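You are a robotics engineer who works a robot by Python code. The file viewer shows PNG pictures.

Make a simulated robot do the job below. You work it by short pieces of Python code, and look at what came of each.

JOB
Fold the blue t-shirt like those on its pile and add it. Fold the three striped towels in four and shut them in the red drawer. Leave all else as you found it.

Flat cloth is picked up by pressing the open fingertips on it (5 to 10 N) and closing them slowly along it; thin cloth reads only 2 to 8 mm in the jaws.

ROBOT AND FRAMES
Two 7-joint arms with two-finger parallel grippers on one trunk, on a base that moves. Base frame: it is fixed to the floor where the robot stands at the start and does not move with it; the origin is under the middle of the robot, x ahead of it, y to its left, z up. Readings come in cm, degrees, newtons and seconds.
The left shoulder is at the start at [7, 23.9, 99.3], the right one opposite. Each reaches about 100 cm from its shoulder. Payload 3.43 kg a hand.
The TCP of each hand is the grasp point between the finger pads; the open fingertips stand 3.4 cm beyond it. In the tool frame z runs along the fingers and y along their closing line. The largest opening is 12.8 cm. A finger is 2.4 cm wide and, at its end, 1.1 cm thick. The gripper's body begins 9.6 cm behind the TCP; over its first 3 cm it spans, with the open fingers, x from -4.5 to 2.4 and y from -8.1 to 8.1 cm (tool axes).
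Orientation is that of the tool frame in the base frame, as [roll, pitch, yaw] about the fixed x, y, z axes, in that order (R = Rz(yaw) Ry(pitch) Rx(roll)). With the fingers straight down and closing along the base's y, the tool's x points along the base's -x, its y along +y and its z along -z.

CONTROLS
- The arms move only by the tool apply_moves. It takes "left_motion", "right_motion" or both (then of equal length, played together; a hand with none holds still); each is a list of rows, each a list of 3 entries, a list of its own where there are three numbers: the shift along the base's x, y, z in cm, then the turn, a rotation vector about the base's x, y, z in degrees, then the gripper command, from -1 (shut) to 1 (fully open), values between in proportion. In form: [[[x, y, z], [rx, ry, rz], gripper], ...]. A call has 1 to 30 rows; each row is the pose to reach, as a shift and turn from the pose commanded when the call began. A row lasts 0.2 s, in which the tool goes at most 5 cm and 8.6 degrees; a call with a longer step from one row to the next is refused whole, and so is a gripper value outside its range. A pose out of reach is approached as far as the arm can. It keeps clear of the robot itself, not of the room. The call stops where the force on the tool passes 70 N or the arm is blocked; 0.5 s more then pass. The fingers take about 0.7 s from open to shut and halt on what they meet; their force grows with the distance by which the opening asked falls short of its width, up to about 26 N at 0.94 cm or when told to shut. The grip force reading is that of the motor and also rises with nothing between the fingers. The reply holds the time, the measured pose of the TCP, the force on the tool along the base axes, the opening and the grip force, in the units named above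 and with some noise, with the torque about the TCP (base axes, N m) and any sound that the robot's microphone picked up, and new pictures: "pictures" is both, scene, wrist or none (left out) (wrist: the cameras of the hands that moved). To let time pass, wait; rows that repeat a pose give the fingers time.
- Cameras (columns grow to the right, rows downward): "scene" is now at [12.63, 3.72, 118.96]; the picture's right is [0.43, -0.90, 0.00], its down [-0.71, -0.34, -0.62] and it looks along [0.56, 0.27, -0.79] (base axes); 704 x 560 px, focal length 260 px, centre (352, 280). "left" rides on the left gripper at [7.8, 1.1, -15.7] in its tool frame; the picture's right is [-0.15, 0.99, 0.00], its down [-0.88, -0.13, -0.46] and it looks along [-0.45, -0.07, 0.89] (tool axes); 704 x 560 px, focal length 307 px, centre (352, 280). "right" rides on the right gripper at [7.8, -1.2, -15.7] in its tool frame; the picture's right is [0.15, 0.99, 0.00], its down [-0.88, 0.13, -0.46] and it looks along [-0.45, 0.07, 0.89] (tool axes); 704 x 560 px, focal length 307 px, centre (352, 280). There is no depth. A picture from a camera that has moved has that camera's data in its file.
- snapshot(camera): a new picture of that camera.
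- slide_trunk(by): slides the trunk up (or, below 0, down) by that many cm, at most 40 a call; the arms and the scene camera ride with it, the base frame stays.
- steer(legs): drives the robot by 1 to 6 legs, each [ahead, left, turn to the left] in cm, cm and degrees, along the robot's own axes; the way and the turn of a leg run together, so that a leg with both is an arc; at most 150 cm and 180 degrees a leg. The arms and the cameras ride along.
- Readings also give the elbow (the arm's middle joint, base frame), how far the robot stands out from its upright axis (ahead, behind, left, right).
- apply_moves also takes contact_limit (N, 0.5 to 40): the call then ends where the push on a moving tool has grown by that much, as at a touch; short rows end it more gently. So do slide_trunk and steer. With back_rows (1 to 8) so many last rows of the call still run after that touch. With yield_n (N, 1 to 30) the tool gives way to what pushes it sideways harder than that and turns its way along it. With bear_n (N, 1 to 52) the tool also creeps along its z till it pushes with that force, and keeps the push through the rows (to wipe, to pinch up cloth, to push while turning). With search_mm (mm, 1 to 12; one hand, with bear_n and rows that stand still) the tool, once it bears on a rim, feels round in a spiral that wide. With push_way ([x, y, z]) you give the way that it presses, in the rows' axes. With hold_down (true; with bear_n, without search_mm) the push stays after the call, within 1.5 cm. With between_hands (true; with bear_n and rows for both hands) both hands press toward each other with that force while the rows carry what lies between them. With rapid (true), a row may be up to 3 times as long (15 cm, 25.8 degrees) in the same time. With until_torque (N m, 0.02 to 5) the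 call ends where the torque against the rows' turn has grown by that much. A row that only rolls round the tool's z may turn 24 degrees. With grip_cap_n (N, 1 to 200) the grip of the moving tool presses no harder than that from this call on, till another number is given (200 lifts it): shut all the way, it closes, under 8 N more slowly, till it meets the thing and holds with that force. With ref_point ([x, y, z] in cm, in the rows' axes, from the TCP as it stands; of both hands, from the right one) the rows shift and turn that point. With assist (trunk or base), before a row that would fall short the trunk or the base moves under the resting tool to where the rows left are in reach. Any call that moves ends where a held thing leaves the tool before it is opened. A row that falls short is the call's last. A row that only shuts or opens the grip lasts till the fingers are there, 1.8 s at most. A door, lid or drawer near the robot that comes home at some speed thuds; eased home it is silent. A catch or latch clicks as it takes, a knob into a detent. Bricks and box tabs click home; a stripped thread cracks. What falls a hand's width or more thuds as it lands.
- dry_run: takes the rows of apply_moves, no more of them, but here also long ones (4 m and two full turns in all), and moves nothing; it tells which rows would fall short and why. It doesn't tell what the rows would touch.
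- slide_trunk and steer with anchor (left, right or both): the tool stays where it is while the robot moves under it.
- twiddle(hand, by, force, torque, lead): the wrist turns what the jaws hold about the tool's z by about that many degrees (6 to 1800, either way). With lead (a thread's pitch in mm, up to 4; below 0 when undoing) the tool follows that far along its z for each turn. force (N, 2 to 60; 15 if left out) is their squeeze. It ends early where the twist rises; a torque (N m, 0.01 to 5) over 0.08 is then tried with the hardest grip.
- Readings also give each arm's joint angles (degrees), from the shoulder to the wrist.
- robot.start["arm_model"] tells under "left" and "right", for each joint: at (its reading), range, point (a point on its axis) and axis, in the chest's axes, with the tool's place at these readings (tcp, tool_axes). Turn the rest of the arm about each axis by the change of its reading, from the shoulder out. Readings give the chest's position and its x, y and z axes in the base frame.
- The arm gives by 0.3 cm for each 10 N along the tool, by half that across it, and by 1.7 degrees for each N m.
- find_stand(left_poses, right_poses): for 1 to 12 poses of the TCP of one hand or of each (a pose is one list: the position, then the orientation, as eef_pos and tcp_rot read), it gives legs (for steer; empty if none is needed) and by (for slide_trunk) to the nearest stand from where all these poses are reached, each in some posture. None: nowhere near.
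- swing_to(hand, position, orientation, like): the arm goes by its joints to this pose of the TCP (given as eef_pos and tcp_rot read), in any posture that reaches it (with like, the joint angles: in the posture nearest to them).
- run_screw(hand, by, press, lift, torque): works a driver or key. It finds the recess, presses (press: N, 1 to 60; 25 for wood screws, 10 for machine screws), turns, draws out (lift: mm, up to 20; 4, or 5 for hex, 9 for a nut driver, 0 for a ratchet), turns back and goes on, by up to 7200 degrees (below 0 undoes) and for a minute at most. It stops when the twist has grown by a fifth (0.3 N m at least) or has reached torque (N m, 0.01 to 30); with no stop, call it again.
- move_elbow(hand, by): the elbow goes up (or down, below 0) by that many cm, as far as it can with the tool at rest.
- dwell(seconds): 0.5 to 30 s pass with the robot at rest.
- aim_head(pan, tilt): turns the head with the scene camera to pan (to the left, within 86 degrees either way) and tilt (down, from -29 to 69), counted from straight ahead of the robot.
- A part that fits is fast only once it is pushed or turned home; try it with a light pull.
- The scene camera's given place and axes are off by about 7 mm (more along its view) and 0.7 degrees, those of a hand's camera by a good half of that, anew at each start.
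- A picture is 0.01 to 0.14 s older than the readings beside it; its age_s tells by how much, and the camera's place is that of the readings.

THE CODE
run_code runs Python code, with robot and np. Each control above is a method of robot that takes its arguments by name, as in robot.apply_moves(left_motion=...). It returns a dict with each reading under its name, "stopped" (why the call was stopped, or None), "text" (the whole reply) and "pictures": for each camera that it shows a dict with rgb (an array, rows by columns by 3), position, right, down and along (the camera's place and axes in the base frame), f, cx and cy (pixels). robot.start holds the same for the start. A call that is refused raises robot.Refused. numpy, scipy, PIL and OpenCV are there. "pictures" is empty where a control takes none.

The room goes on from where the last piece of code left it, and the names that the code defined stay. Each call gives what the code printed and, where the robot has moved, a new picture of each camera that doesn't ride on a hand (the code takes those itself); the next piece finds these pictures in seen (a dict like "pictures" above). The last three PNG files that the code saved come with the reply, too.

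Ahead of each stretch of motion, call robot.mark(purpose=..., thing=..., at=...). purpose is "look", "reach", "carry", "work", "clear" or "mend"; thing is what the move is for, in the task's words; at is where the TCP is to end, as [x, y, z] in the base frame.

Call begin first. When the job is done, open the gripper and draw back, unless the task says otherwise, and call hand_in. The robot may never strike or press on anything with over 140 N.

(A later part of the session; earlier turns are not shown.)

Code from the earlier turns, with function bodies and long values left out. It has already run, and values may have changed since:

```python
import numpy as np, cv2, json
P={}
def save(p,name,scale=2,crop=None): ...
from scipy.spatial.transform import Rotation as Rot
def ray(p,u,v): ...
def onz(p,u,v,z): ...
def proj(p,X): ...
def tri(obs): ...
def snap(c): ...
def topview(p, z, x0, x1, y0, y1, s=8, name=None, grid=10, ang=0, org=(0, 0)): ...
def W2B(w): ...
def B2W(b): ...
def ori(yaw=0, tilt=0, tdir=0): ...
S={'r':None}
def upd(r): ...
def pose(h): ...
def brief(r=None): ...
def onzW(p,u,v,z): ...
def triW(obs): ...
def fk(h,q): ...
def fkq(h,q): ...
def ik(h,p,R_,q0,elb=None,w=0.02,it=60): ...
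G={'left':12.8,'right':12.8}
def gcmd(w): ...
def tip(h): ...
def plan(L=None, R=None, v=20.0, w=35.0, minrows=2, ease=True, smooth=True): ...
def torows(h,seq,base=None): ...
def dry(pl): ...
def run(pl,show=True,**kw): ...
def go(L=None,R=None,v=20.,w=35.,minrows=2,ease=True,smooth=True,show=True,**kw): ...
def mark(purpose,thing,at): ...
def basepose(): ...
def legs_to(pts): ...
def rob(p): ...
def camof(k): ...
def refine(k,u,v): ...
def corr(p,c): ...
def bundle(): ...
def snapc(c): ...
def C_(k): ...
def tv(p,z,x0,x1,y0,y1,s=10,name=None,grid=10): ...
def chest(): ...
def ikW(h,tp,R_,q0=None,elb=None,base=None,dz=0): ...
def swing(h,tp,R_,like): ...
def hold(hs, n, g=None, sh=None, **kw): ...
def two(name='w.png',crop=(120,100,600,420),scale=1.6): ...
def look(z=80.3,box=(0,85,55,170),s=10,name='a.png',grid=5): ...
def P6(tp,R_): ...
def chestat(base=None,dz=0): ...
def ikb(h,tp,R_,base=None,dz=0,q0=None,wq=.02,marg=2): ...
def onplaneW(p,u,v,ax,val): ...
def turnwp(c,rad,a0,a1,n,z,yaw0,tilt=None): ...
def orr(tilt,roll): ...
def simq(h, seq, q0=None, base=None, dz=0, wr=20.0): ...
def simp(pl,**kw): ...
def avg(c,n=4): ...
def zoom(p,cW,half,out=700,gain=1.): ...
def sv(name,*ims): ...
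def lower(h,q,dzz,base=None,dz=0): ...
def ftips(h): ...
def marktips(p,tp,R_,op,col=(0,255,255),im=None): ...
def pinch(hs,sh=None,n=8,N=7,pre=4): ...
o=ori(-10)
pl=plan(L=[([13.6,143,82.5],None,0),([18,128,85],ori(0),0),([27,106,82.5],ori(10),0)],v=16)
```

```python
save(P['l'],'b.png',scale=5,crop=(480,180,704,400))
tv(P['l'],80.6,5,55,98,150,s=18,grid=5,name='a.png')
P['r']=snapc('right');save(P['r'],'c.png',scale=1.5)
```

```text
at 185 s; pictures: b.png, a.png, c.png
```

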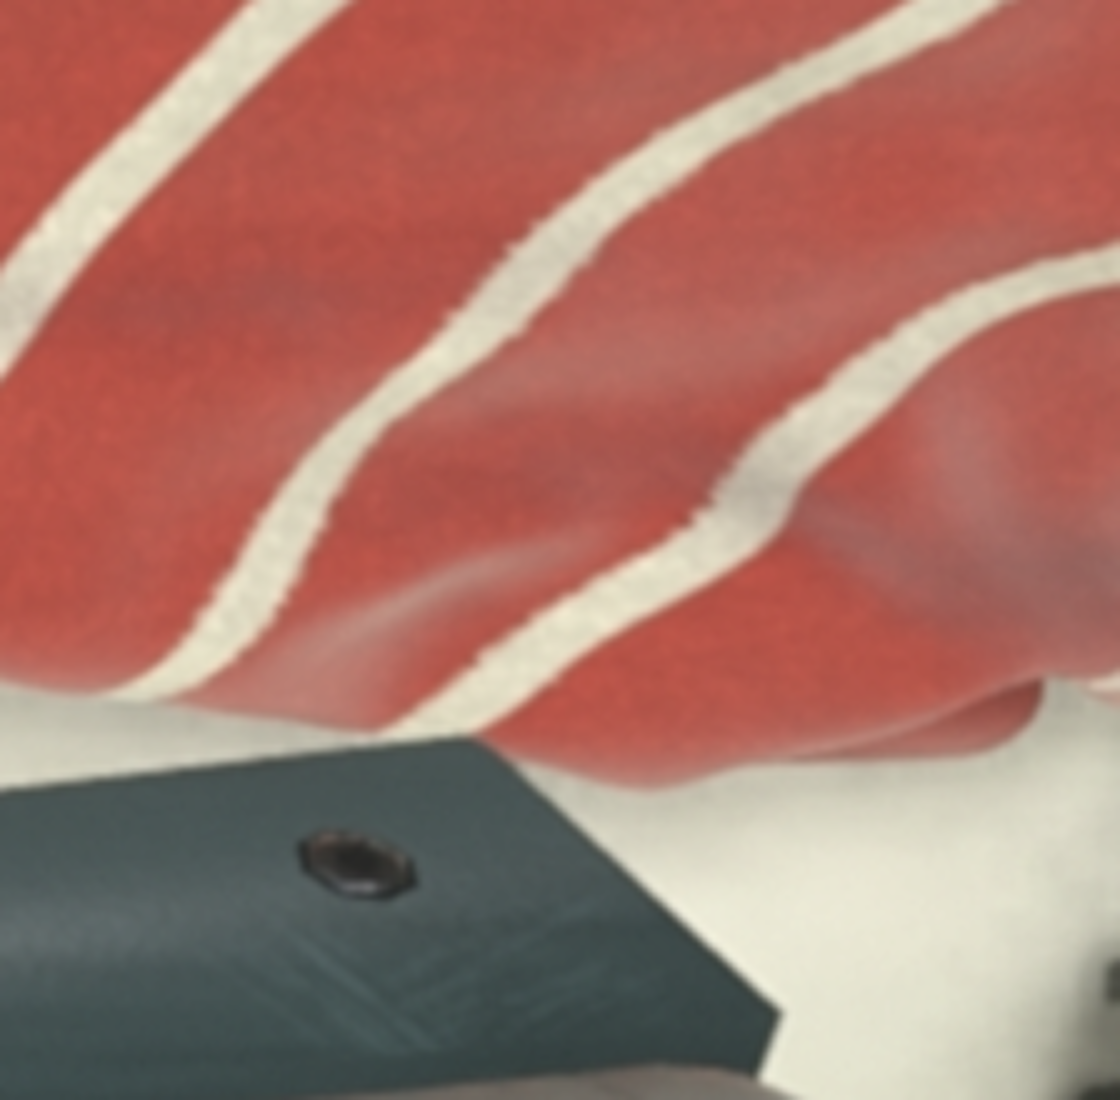

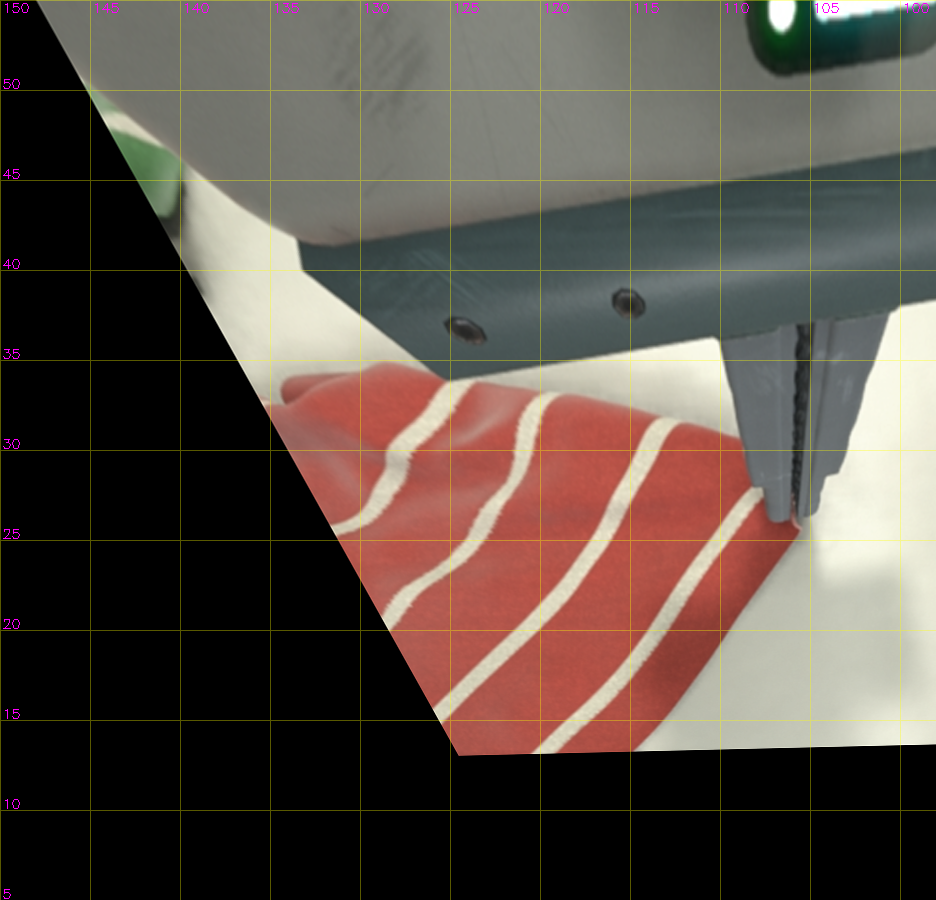

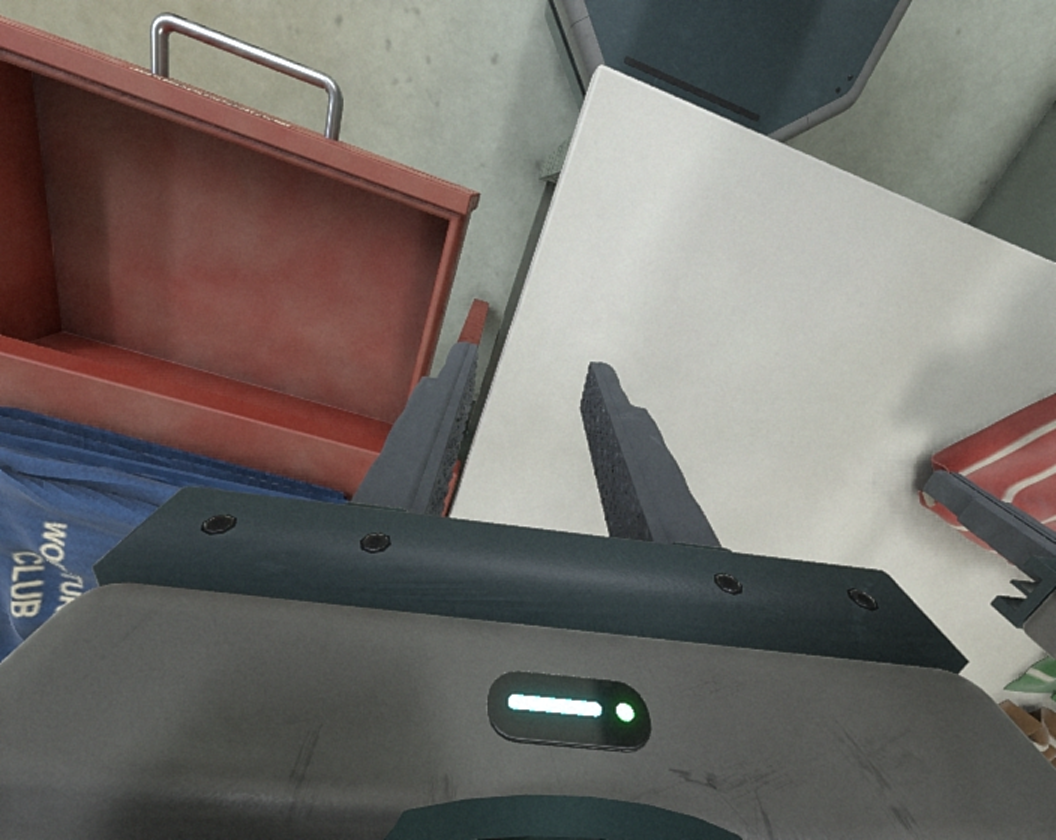

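```python
mark('work','red striped towel',[45,89,81.5])
r=upd(robot.slide_trunk(by=-15,anchor='both'));brief()
pl=plan(L=[([36,99,83],ori(25),0),([45,89,81.4],ori(35),0)],R=[([30,62,96],ori(20),3.6),([38,62,94],ori(35),3.6)],v=15);simp(pl);dry(pl);run(pl)
P['l']=avg('left',2);P['s']=avg('scene',2)
save(P['l'],'b.png',scale=1.6);tv(P['s'],80.6,0,80,70,153,s=12,grid=5,name='a.png')
```

```text
t 187.5 stopped: None
  left pos [ 27.  106.1  85.8] z [ 0.  0. -1.] y [-0.17  0.99  0.  ] F [-0.6 -0.5  0. ] open 0.27 gf 26.2 elb [  8. 134. 109.] q [47, 42, -66, 111, 59, -94, 71]
  right pos [ 23.5  63.9 101.4] z [-0.    0.02 -1.  ] y [-0.17  0.99  0.02] F [-0.2 -0.1  0.6] open 4.89 gf 0.0 elb [ 11.  35. 111.] q [52, 38, -51, 126, 73, -115, 64]
  base [-24.2  83.9] 0.1 out [57.0, 30.0, 59.0, 57.0] chest z 130.87
SIM left end q [ 59.   9. -65.  62.  54. -91.  81.] elb [ 20. 111. 110.] elb ymax 133.0 zmin 108.0 err 0.0 margin [111.  32.  81.  35. 105.  19.  91.]
SIM right end q [  60.   34.  -58.   96.   66. -105.   17.] elb [ 15.  38. 114.] elb ymax 38.0 zmin 111.0 err 0.0 margin [110.  57.  89.  20.  92.   0. 111.]
DRY 11 every row is in reach
t 191.2 stopped: None
  left pos [45.  89.  84.7] z [ 0. -0. -1.] y [-0.57  0.82 -0.  ] F [-0.6 -0.3  0.3] open 0.24 gf 26.2 elb [ 19. 112. 109.] q [58, 9, -64, 64, 53, -92, 81]
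  right pos [38.  62.1 97.3] z [-0.  0. -1.] y [-0.57  0.82  0.  ] F [-0.3 -0.6  0.6] open 3.66 gf 0.0 elb [ 16.  36. 118.] q [69, 37, -72, 97, 74, -96, 21]
  base [-24.2  83.9] 0.1 out [75.0, 30.0, 37.0, 56.0] chest z 130.62
  >> left joints allow a turn about the tool's z of: [260.0, -120.0]
  >> right joints allow a turn about the tool's z of: [160.0, -190.0]
at 191 s; pictures: scene, b.png, a.png
```

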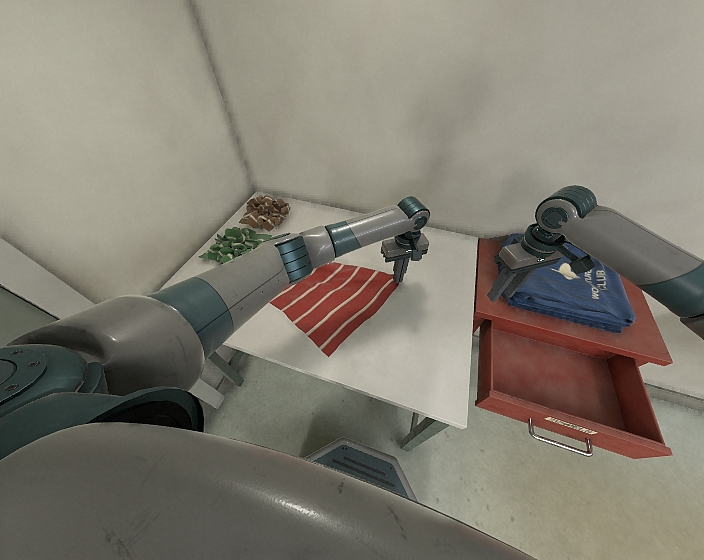

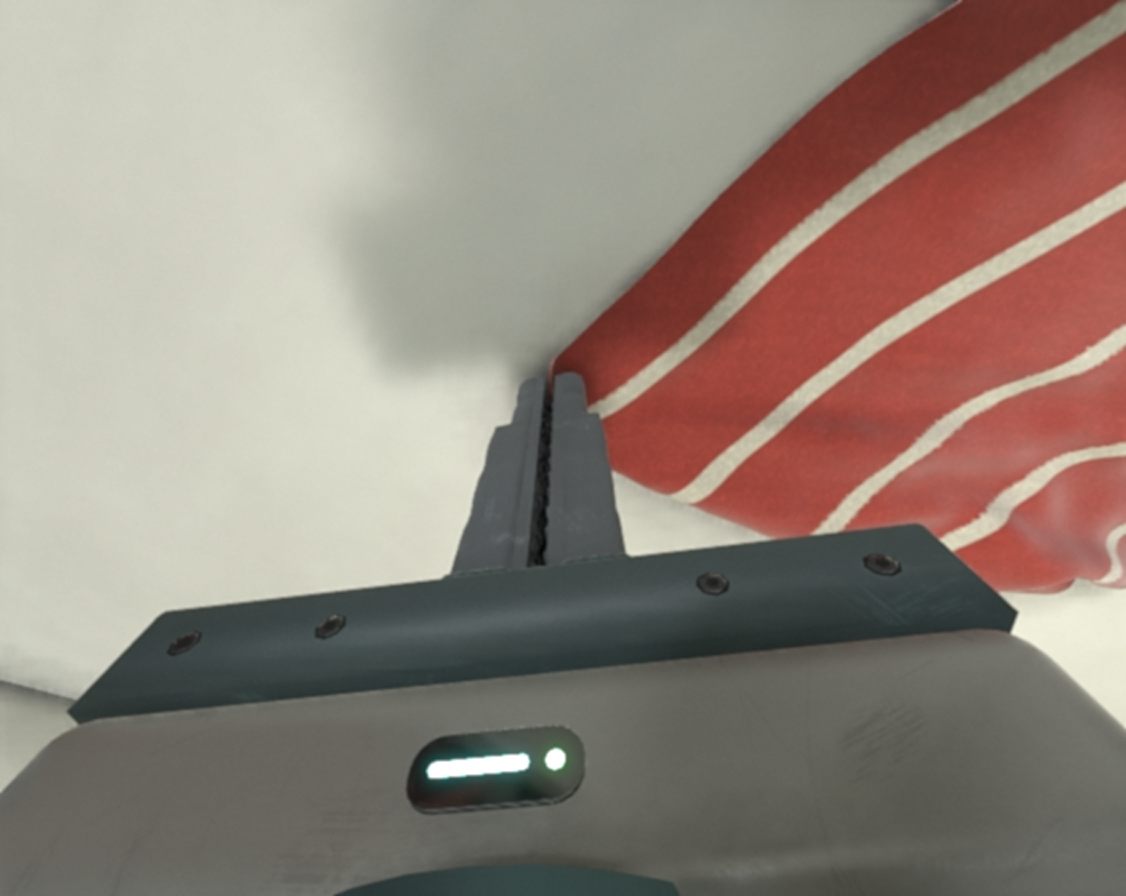

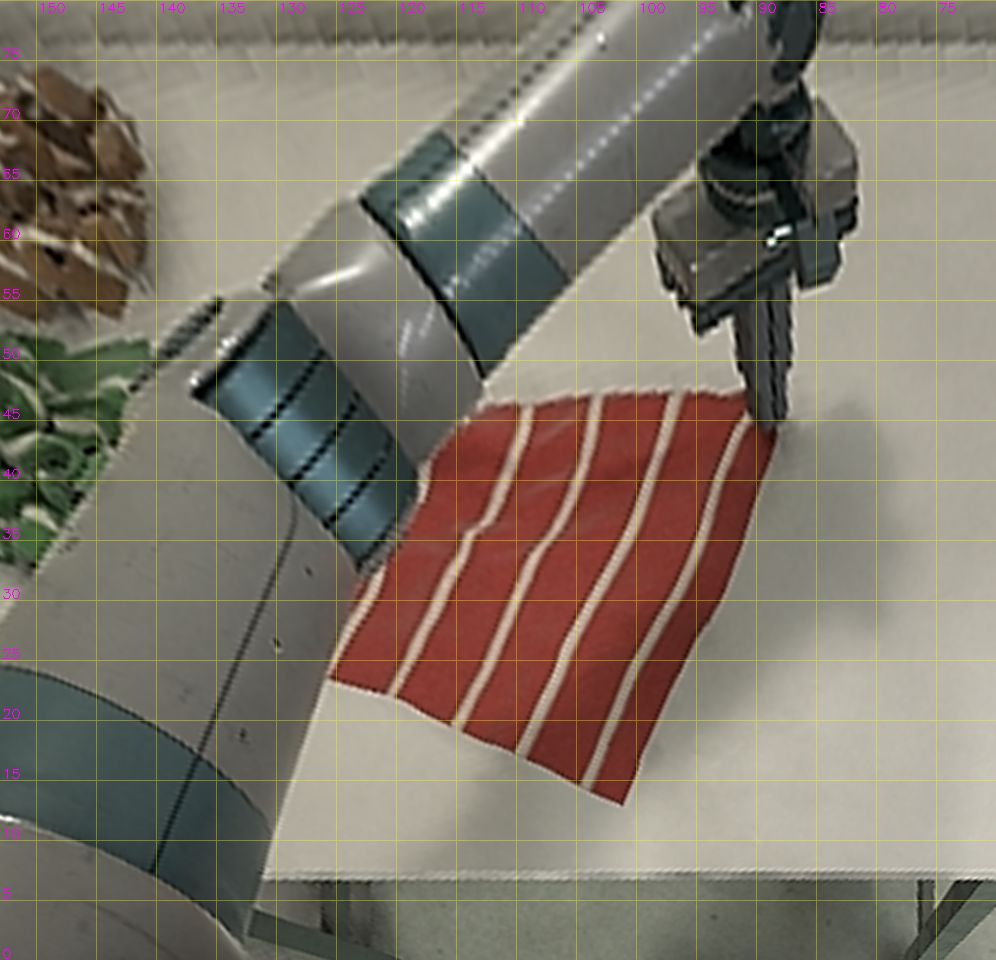

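```python
mark('reach','red striped towel',[26,127,80.3])
pl=plan(L=[([45.5,88.3,81.8],None,3.4),([43,94,88],ori(35),3.6),([27,127,88],ori(68),3.6)],R=[([37,64,94],ori(35),3.6),([31,72,93],ori(50),3.6),([14.3,101.5,87],ori(100),3.6)],v=20,w=38);simp(pl);dry(pl);run(pl)
P['l']=avg('left',2);P['r']=avg('right',2);P['s']=avg('scene',2)
sv('b.png',tv(P['l'],80.2,10,45,112,142,s=20,grid=5),tv(P['r'],80.2,2,37,88,118,s=20,grid=5));tv(P['s'],80.3,0,80,70,153,s=12,grid=5,name='a.png')
```

```text
SIM left end q [ 37.  62. -44. 108.  68. -93. 104.] elb [ -2. 144. 114.] elb ymax 144.0 zmin 109.0 err 0.0 margin [103.  31.  83.  36.  96.  13.  68.]
SIM right end q [ 64.  -7. -92.  99.  65. -96.   5.] elb [ 20.  68. 112.] elb ymax 68.0 zmin 112.0 err 0.0 margin [101.  16.  55.  33.  90.  16. 148.]
DRY 15 every row is in reach
t 195.8 stopped: None
  left pos [ 27.  127.   91.3] z [ 0. -0. -1.] y [-0.93  0.37 -0.  ] F [-0.3 -0.5  0.2] open 3.66 gf 0.0 elb [ -2. 144. 114.] q [37, 62, -44, 108, 68, -93, 105]
  right pos [ 14.3 101.5  90.4] z [ 0. -0. -1.] y [-0.99 -0.17  0.  ] F [ 0.  -0.7  0.5] open 3.66 gf 0.1 elb [ 20.  68. 112.] q [64, -7, -91, 100, 64, -96, 6]
  base [-24.2  83.9] 0.1 out [58.0, 30.0, 70.0, 30.0] chest z 130.6
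  >> left joints allow a turn about the tool's z of: [280.0, -70.0]
  >> right joints allow a turn about the tool's z of: [180.0, -180.0]
at 196 s; pictures: scene, b.png, a.png
```

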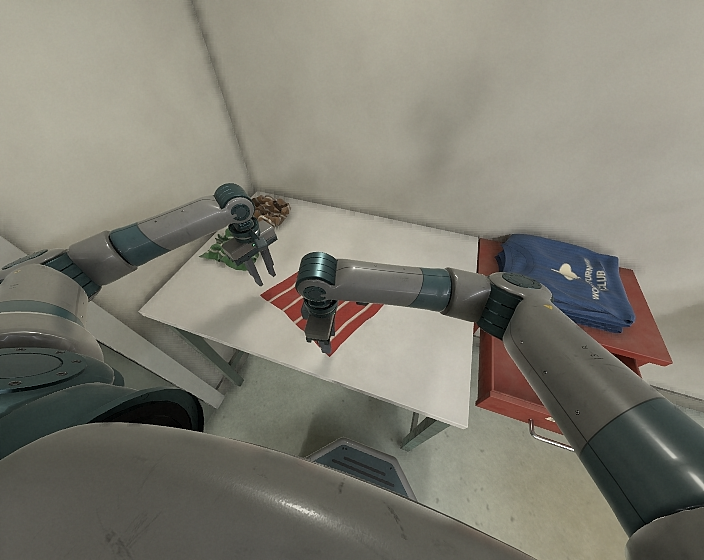

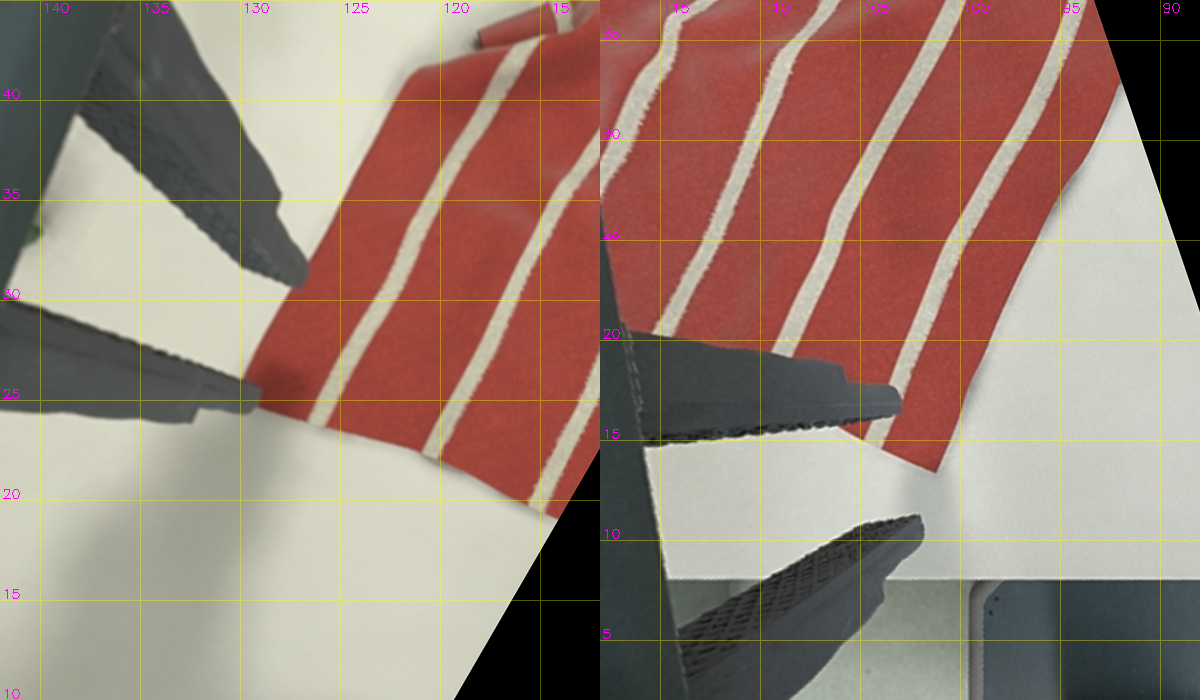

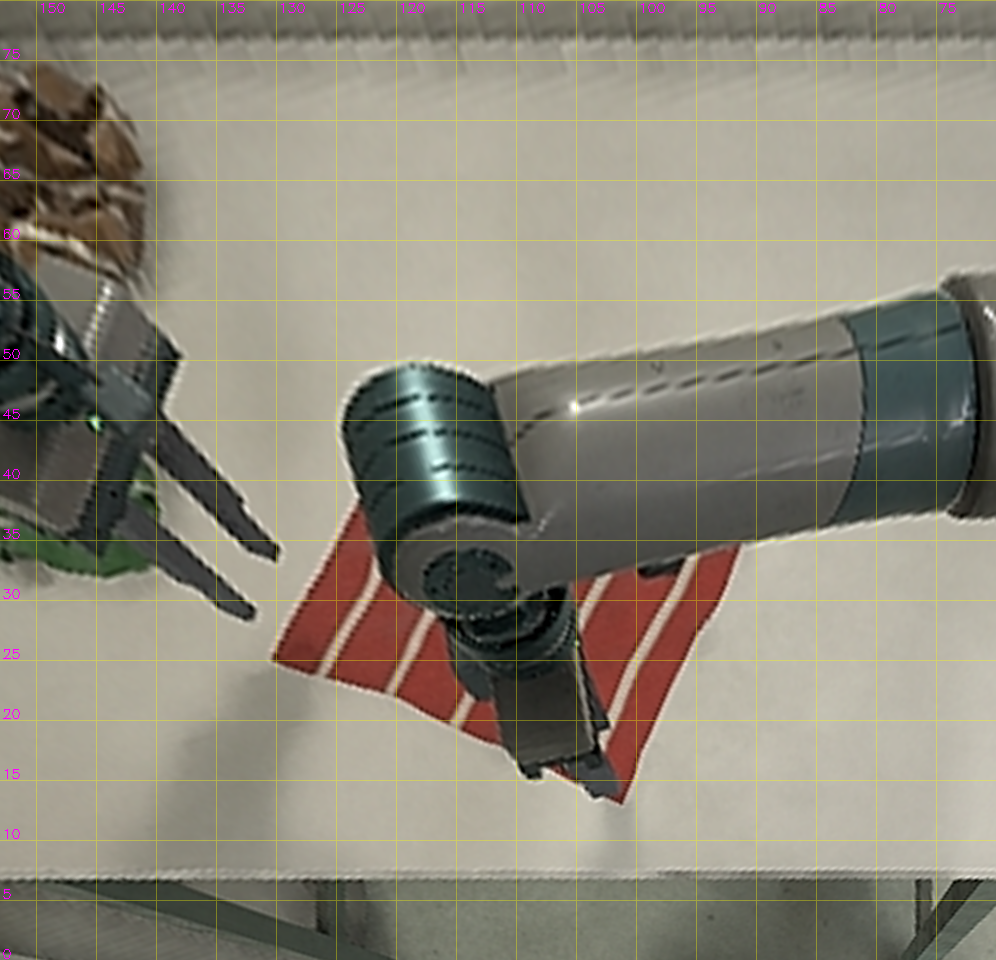

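```python
def cornergrips(CL,CR,inw,along=1.4,depth=1.2):
    CL=np.array(CL,float);CR=np.array(CR,float);e=(CL-CR)/np.linalg.norm(CL-CR);n=np.array([e[1],-e[0]])
    if n@np.array(inw)<0:n=-n
    yaw=np.degrees(np.arctan2(e[1],e[0]))
    return np.r_[CL-along*e+depth*n,0],np.r_[CR+along*e+depth*n,0],np.r_[n,0],yaw
gl,gr,n,yaw=cornergrips([25.2,130.4],[13.4,101.2],[1,0]);print(gl,gr,n,yaw)
o=ori(yaw,2,np.degrees(np.arctan2(n[1],n[0])))
go(L=[(gl+[0,0,84],o,3.6),(gl+[0,0,80.8],o,3.6)],R=[(gr+[0,0,84],o,3.6),(gr+[0,0,80.8],o,3.6)],v=12,show=False)
mark('work','red striped towel',gl+[0,0,80.3])
pinch(['left','right'],sh={'left':n*1.3,'right':n*1.3});brief();two()
```

```text
[ 25.78804616 128.65237255   0.        ] [ 15.03713066 102.04841217   0.        ] [ 0.92715701 -0.37467304  0.        ] 67.99589402608332
touch {'left': [25.84, 128.62, 80.12], 'right': [15.07, 102.04, 80.15]} {'left': [-0.9, 0.7, 4.2], 'right': [0.2, -2.1, 7.4]}
t 201.3 stopped: None
  left pos [ 26.8 128.2  83.6] z [ 0.04 -0.01 -1.  ] y [-0.92  0.38 -0.04] F [-2.6  0.7  6.7] open 0.24 gf 26.0 elb [ -4. 144. 112.] q [31, 61, -47, 102, 63, -82, 101]
  right pos [ 16.  101.7  83.6] z [ 0.03 -0.01 -1.  ] y [-0.93  0.37 -0.04] F [-1.7  0.5  6.7] open 0.27 gf 26.3 elb [ 17.  68. 107.] q [56, -7, -92, 92, 55, -94, 30]
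  base [-24.2  83.9] 0.1 out [58.0, 30.0, 69.0, 30.0] chest z 130.67
  >> left joints allow a turn about the tool's z of: [280.0, -100.0]
  >> right joints allow a turn about the tool's z of: [140.0, -210.0]
at 201 s; pictures: scene, w.png
```

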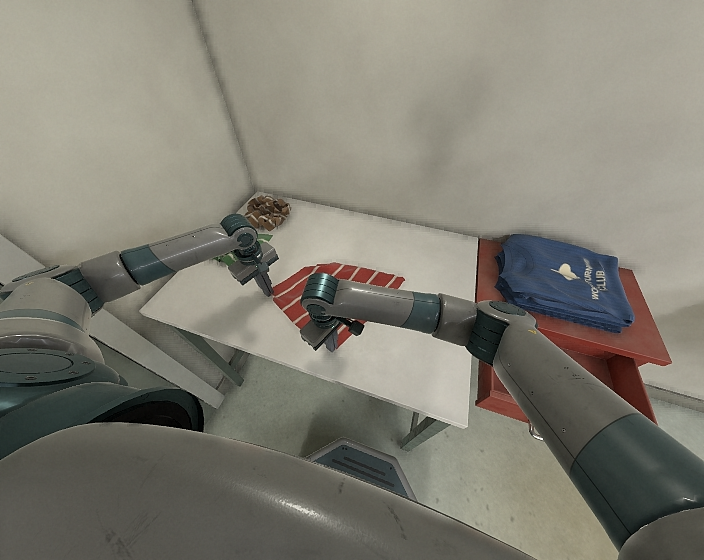

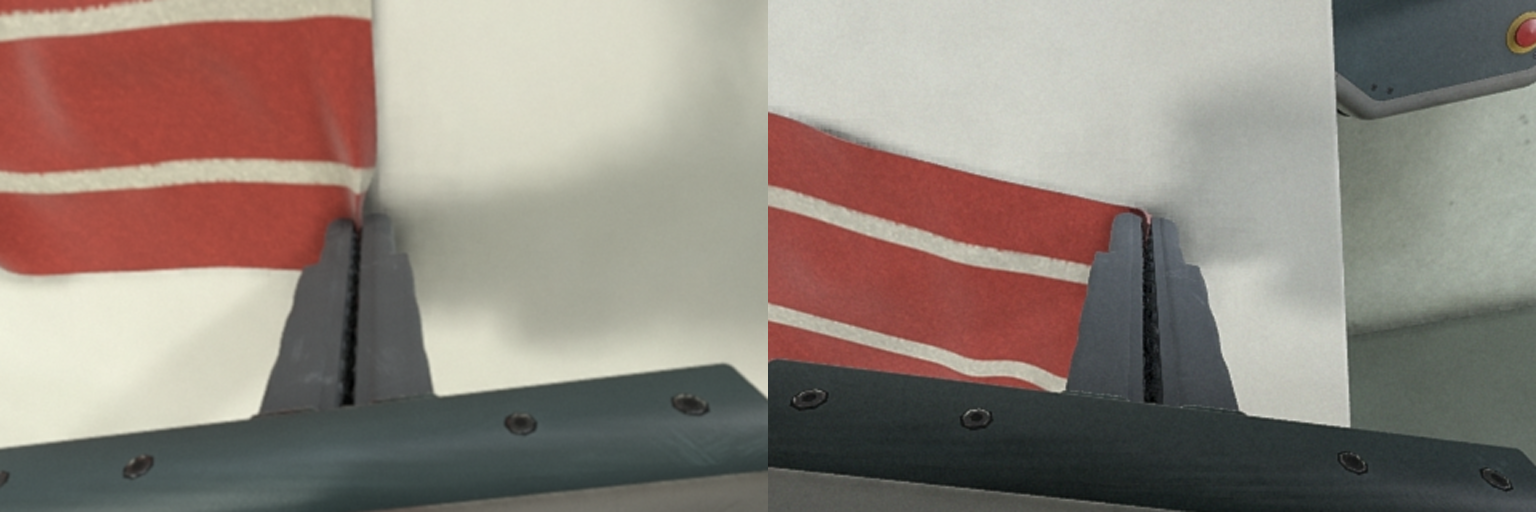

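```python
def pair(wps,sep,g=0,hyaw=(0,0)):
    # wps: (cx,cy,z,edge heading from right to left hand,tilt toward the edge's far normal)
    L=[];R=[]
    for cx,cy,z,a,t in wps:
        d=np.array([np.cos(np.radians(a)),np.sin(np.radians(a)),0])*sep/2;c=np.array([cx,cy,z])
        L.append((c+d,ori(a+hyaw[0],t,a-90),g));R.append((c-d,ori(a+hyaw[1],t,a-90),g))
    return dict(L=L,R=R)
sep=np.linalg.norm(tip('left')-tip('right'))+.3;print(sep)
mark('work','red striped towel',[47,108,118])
pl=plan(**pair([(22.5,114.5,83.5,68,2),(33,106,100,76,2),(46,94,118.5,90,2)],sep),v=18);simp(pl);dry(pl);run(pl)
P['s']=avg('scene',2);sv('a.png',zoom(P['s'],[46,94,100],110,out=900))
```

```text
28.973561672744374
SIM left end q [  88.   30.  -61.   76.   79. -115.  133.] elb [ 21. 127. 131.] elb ymax 144.0 zmin 112.0 err 0.0 margin [82. 53. 86. 40. 84.  0. 39.]
SIM right end q [  93.   11.  -69.   67.   82. -109.  -34.] elb [ 25.  55. 134.] elb ymax 68.0 zmin 108.0 err 0.0 margin [ 77.  16.  56.  46.  82.   6. 138.]
DRY 17 every row is in reach
t 205.3 stopped: None
  left pos [ 45.9 108.4 121.6] z [ 0.03  0.   -1.  ] y [-1.   -0.   -0.03] F [-0.9  0.4 -1.3] open 0.24 gf 26.5 elb [ 19. 129. 137.] q [99, 34, -81, 78, 92, -104, 135]
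  right pos [ 46.1  79.3 121.6] z [ 0.04  0.01 -1.  ] y [-1.    0.01 -0.04] F [-0.2 -0.5 -0.1] open 0.27 gf 26.5 elb [ 24.  53. 137.] q [98, 13, -79, 69, 91, -103, -32]
  base [-24.2  83.9] 0.1 out [77.0, 30.0, 53.0, 38.0] chest z 130.5
  >> left joints allow a turn about the tool's z of: [300.0, -40.0]
  >> right joints allow a turn about the tool's z of: [200.0, -130.0]
at 206 s; pictures: scene, a.png
```

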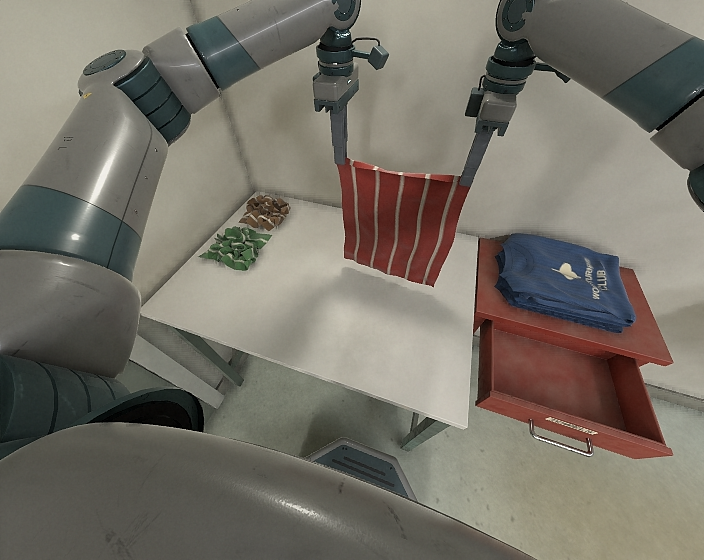

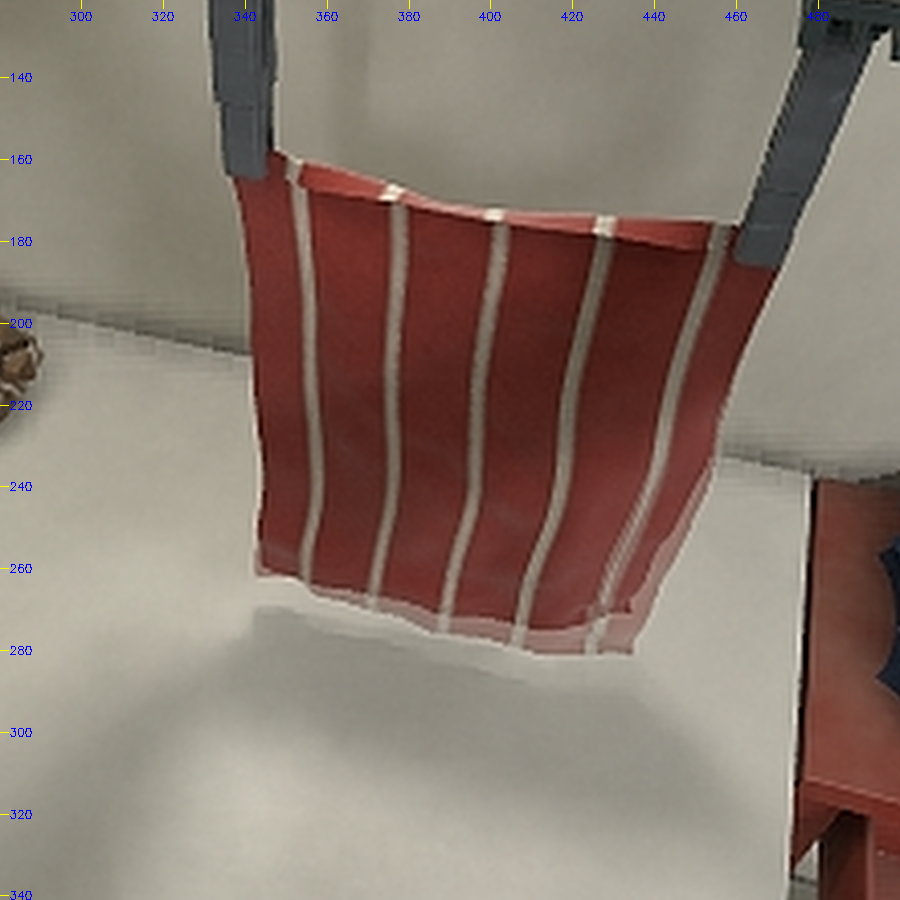

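```python
def frontview(p,x,y0,y1,z0,z1,s=14,grid=5):
    W=int((y1-y0)*s);H=int((z1-z0)*s);Y,Z=np.meshgrid(y1-(np.arange(W)+.5)/s,z1-(np.arange(H)+.5)/s)
    pts=W2B(np.stack([np.full_like(Y,x),Y,Z],-1).reshape(-1,3)).reshape(H,W,3);uv=proj(p,pts).astype(np.float32)
    im=cv2.remap(np.ascontiguousarray(p['rgb']),uv[...,0]-.5,uv[...,1]-.5,cv2.INTER_CUBIC);ov=im.copy()
    for z in range(int(np.ceil(z0/grid))*grid,int(z1)+1,grid): r_=int((z1-z)*s);cv2.line(ov,(0,r_),(W,r_),(255,255,0),1);cv2.putText(im,str(z),(2,r_-2),0,.45,(255,0,255),1)
    for y in range(int(np.ceil(y0/grid))*grid,int(y1)+1,grid): c_=int((y1-y)*s);cv2.line(ov,(c_,0),(c_,H),(255,255,0),1);cv2.putText(im,str(y),(c_+2,12),0,.45,(255,0,255),1)
    return cv2.addWeighted(ov,.35,im,.65,0)
P['s']=snapc('scene');sv('a.png',frontview(P['s'],46.1,70,118,76,126,s=16));two(crop=(0,0,704,420),scale=1.1)
print(tip('left'),tip('right'))
```

```text
[ 46.0567146  108.41419613 118.22187444] [ 46.19073984  79.36079937 118.24233004]
at 209 s; pictures: a.png, w.png
```

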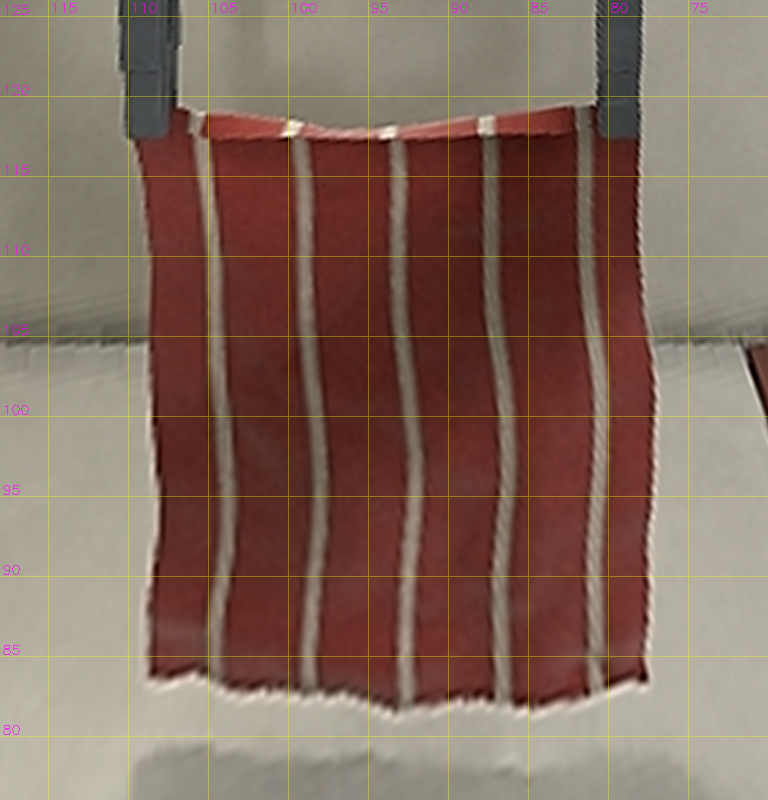

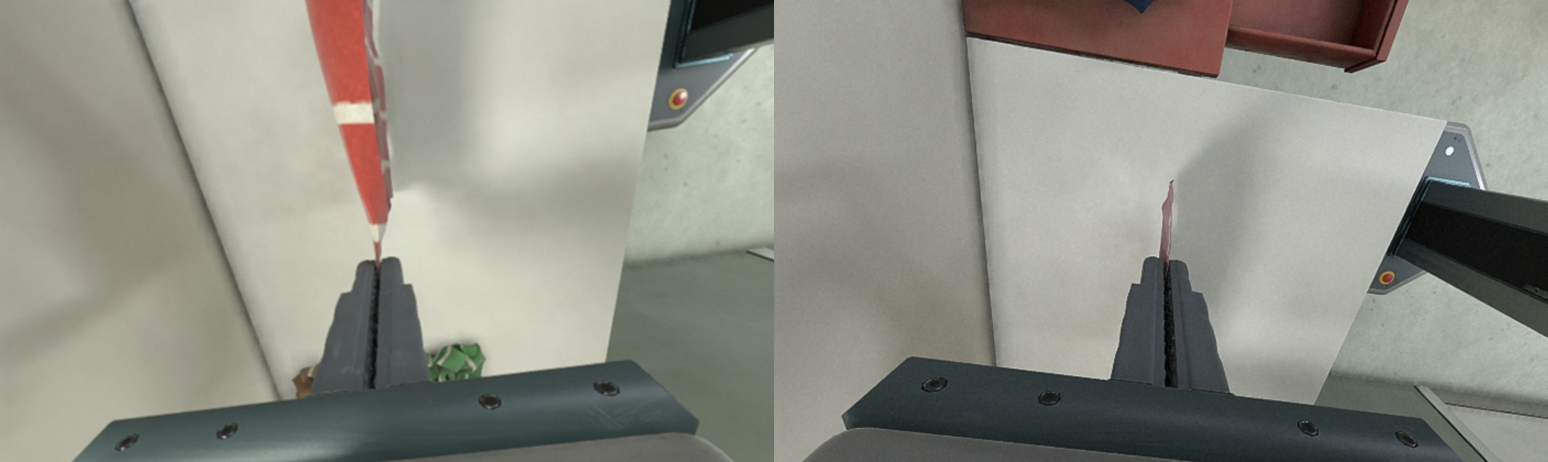

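```python
pl=plan(**pair([(45,94,115,90,0),(39,94,109.5,90,0),(31,94,103,90,0),(23.5,94,97,90,0)],sep),v=14);simp(pl);run(pl)
P['s']=avg('scene',2);tv(P['s'],80.3,10,60,70,120,s=16,grid=5,name='a.png');two(crop=(0,0,704,420),scale=1.1)
```

```text
SIM left end q [ 79.  53. -87. 126.  81. -89. 163.] elb [ 11. 140. 125.] elb ymax 140.0 zmin 125.0 err 0.0 margin [72. 57. 60. 18. 72. 12.  9.]
SIM right end q [ 79.  23. -87. 118.  80. -93.   4.] elb [ 22.  46. 123.] elb ymax 54.0 zmin 123.0 err 0.0 margin [ 73.  35.  60.  26.  73.  12. 139.]
t 211.8 stopped: None
  left pos [ 23.5 108.5 100.4] z [-0.   -0.01 -1.  ] y [-1.  0.  0.] F [0.5 0.  0.3] open 0.24 gf 25.9 elb [ 10. 140. 125.] q [78, 53, -86, 126, 81, -89, 163]
  right pos [ 23.5  79.6 100.4] z [-0. -0. -1.] y [-1.   -0.01  0.  ] F [ 0.1 -0.3  0.8] open 0.27 gf 26.6 elb [ 22.  46. 123.] q [78, 23, -87, 118, 80, -94, 3]
  base [-24.2  83.9] 0.1 out [56.0, 30.0, 63.0, 44.0] chest z 130.58
  >> left joints allow a turn about the tool's z of: [330.0, -10.0]
  >> right joints allow a turn about the tool's z of: [170.0, -170.0]
at 212 s; pictures: scene, a.png, w.png
```

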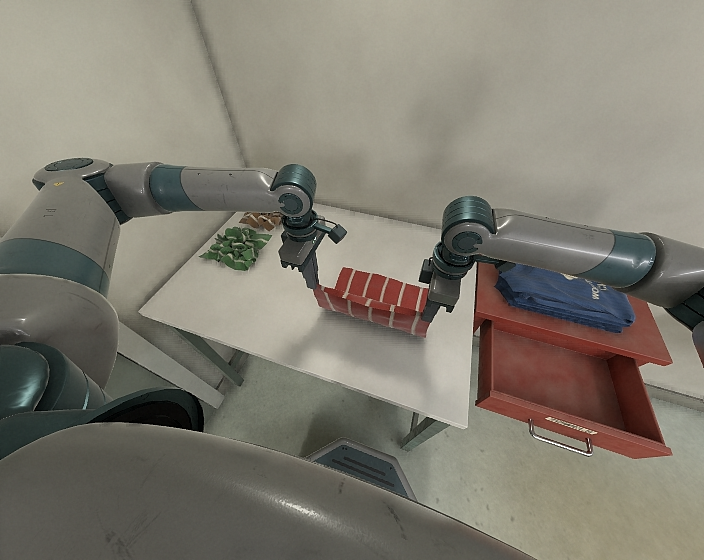

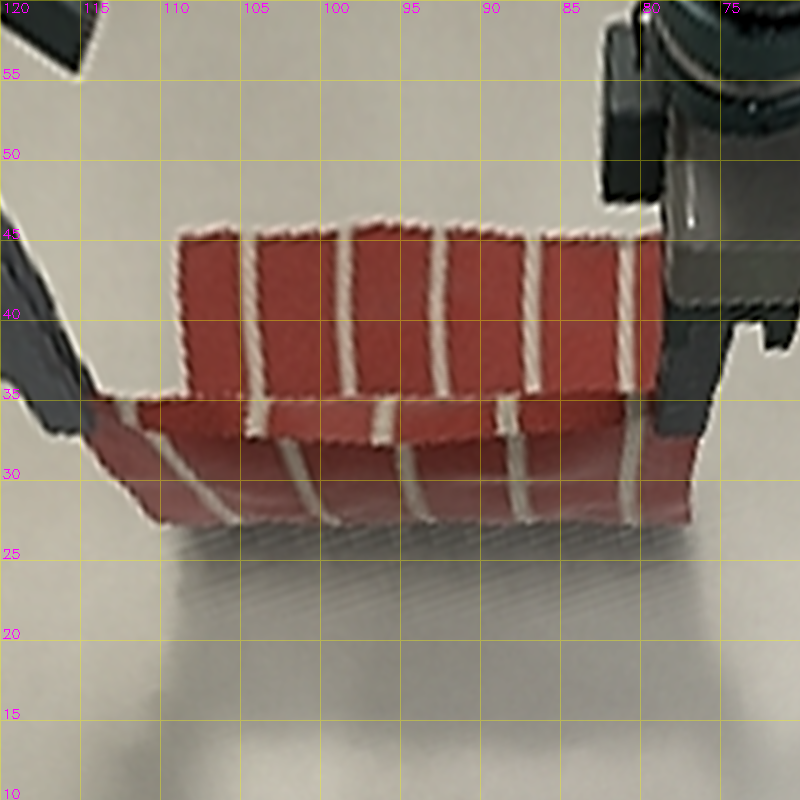

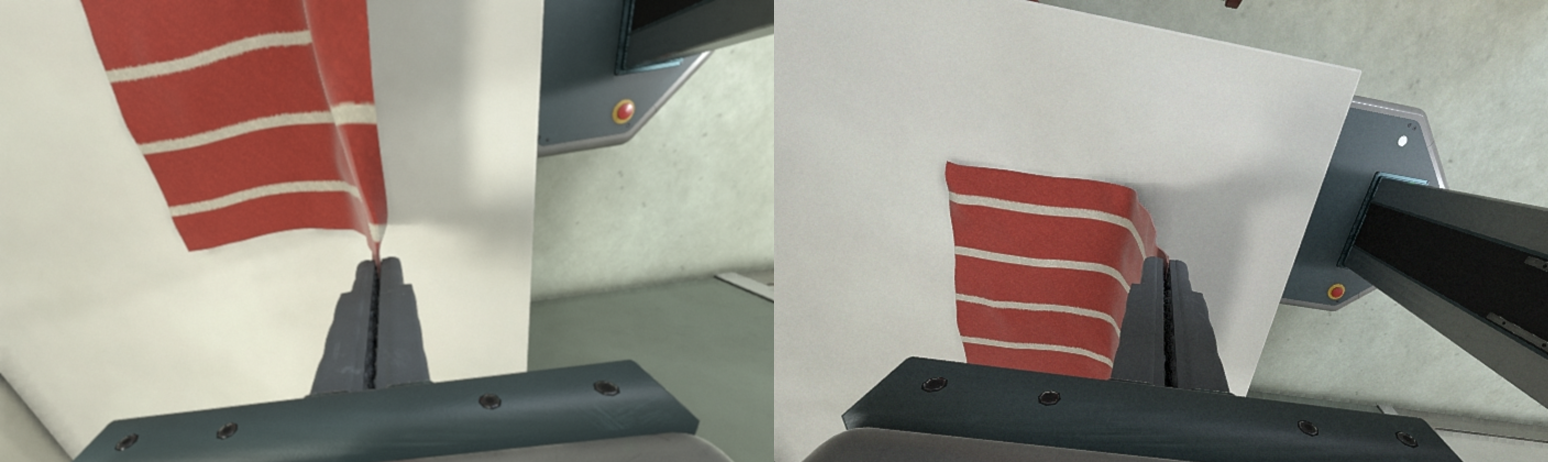

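```python
pl=plan(**pair([(29,93.8,95.3,90,0),(37,93.4,89.8,90,-6),(42.5,93.2,81.8,90,-13)],sep),v=13);simp(pl);dry(pl);run(pl,show=False)
mark('clear','red striped towel',[43,108,90])
w1=pair([(43.8,93.2,82.1,90,-13),(44,93.2,89,90,-5)],sep,g=3.6);go(**w1,v=13)
P['s']=avg('scene',2);tv(P['s'],80.6,10,60,70,120,s=16,grid=5,name='a.png');two(crop=(0,0,704,420),scale=1.1)
```

```text
SIM left end q [ 71.  26. -89.  60.  86. -86. 124.] elb [ 20. 124. 118.] elb ymax 140.0 zmin 118.0 err 0.0 margin [92. 49. 58. 20. 78. 26. 10.]
SIM right end q [ 71.   6. -89.  49.  85. -86. -47.] elb [ 23.  58. 116.] elb ymax 58.0 zmin 116.0 err 0.0 margin [ 92.  29.  58.  28.  79.  22. 125.]
DRY 12 every row is in reach
t 217.0 stopped: None
  left pos [ 44.4 107.7  92.4] z [-0.09 -0.   -1.  ] y [-1.   -0.    0.09] F [-0.1 -0.  -0.6] open 3.57 gf 0.1 elb [ 19. 128. 122.] q [76, 32, -88, 74, 84, -85, 132]
  right pos [44.3 78.7 92.4] z [-0.09 -0.   -1.  ] y [-1.    0.    0.09] F [-0.2  0.2  0.8] open 3.57 gf 0.1 elb [ 24.  54. 120.] q [76, 12, -88, 66, 82, -87, -36]
  base [-24.2  83.9] 0.1 out [77.0, 30.0, 52.0, 37.0] chest z 130.57
  >> left joints allow a turn about the tool's z of: [300.0, -40.0]
  >> right joints allow a turn about the tool's z of: [210.0, -130.0]
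at 217 s; pictures: scene, a.png, w.png
```

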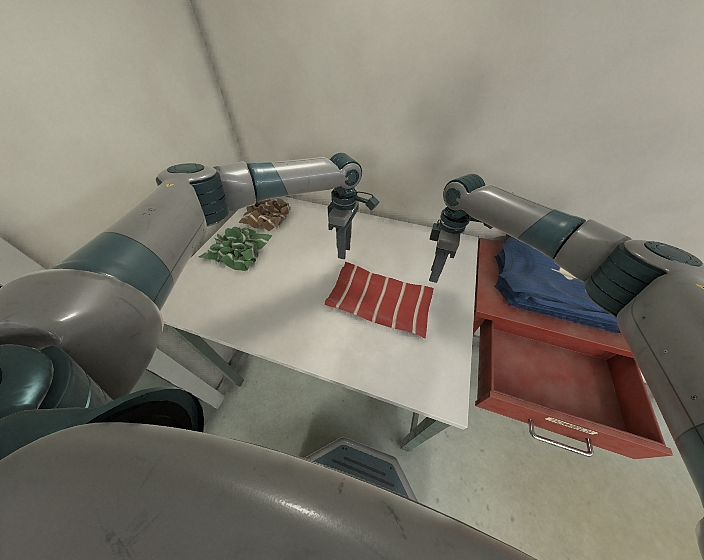

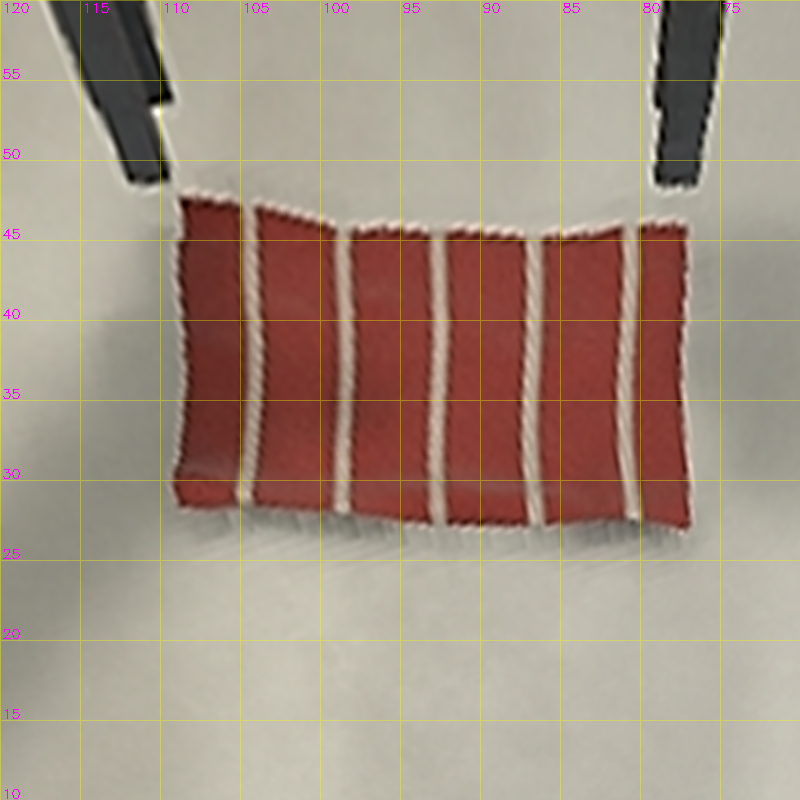

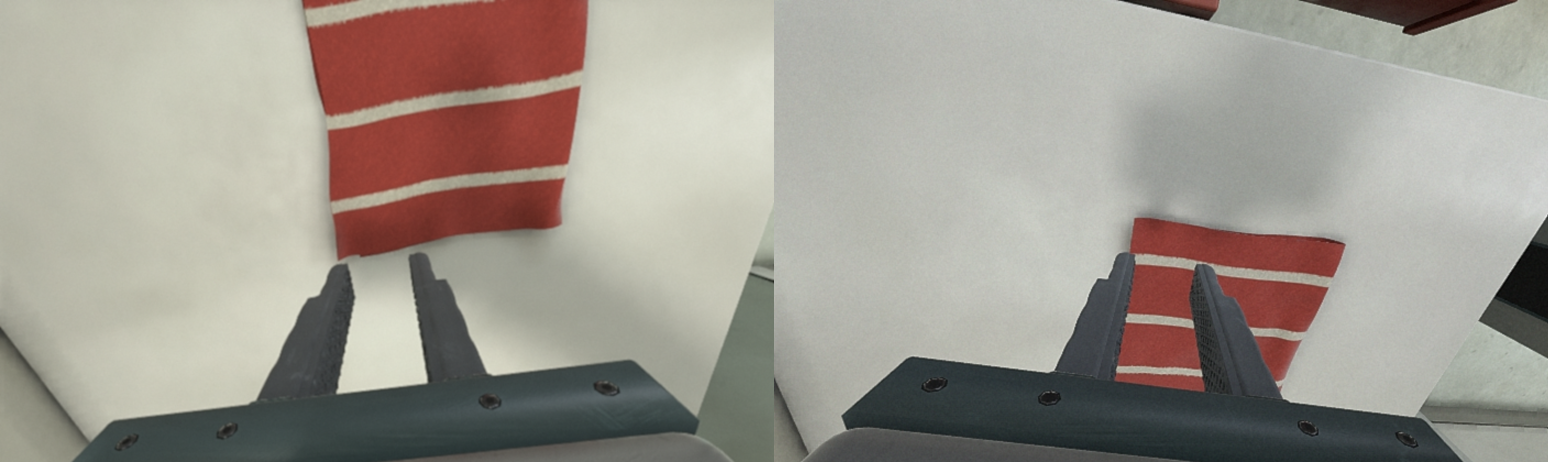

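```python
def o2(yaw,tx,ty):
    # fingers lean by tx toward +x and by ty toward +y
    return Rot.from_euler('x',ty,degrees=True)*ori(yaw,tx,0)
xf,xn=43.7,29.4
app=dict(L=[([46,96,90],o2(50,0,2),3.6),([xf+.5,80,86],o2(0,0,5),3.6),([xf,78.2,83.5],o2(0,0,5),3.6)],R=[([33,73,89],o2(45,12,2),3.6),([xn-.5,77.5,86],o2(0,20,5),3.6),([xn,78.2,83.5],o2(0,20,5),3.6)])
arc=[(80,81,5),(83,86,2),(92.5,91.5,-2),(101,88,-6),(105.6,82.5,-8)]
fold=dict(L=[([xf,y,z],o2(0,0,t),0) for y,z,t in arc],R=[([xn,y,z],o2(0,20,t),0) for y,z,t in arc])
pl=plan(L=app['L']+fold['L'],R=app['R']+fold['R']);simp(pl);dry(pl)
```

```text
SIM left end q [ 71.  34. -91.  76.  84. -70.  41.] elb [ 18. 129. 118.] elb ymax 129.0 zmin 118.0 err 0.0 margin [90. 20. 50. 49. 80. 30. 42.]
SIM right end q [ 59. -17. -90.  71.  38. -97.  86.] elb [ 17.  76. 110.] elb ymax 76.0 zmin 107.0 err 0.0 margin [94.  6. 57. 24. 83.  9. 81.]
DRY 27 every row is in reach
at 217 s; pictures: scene
```

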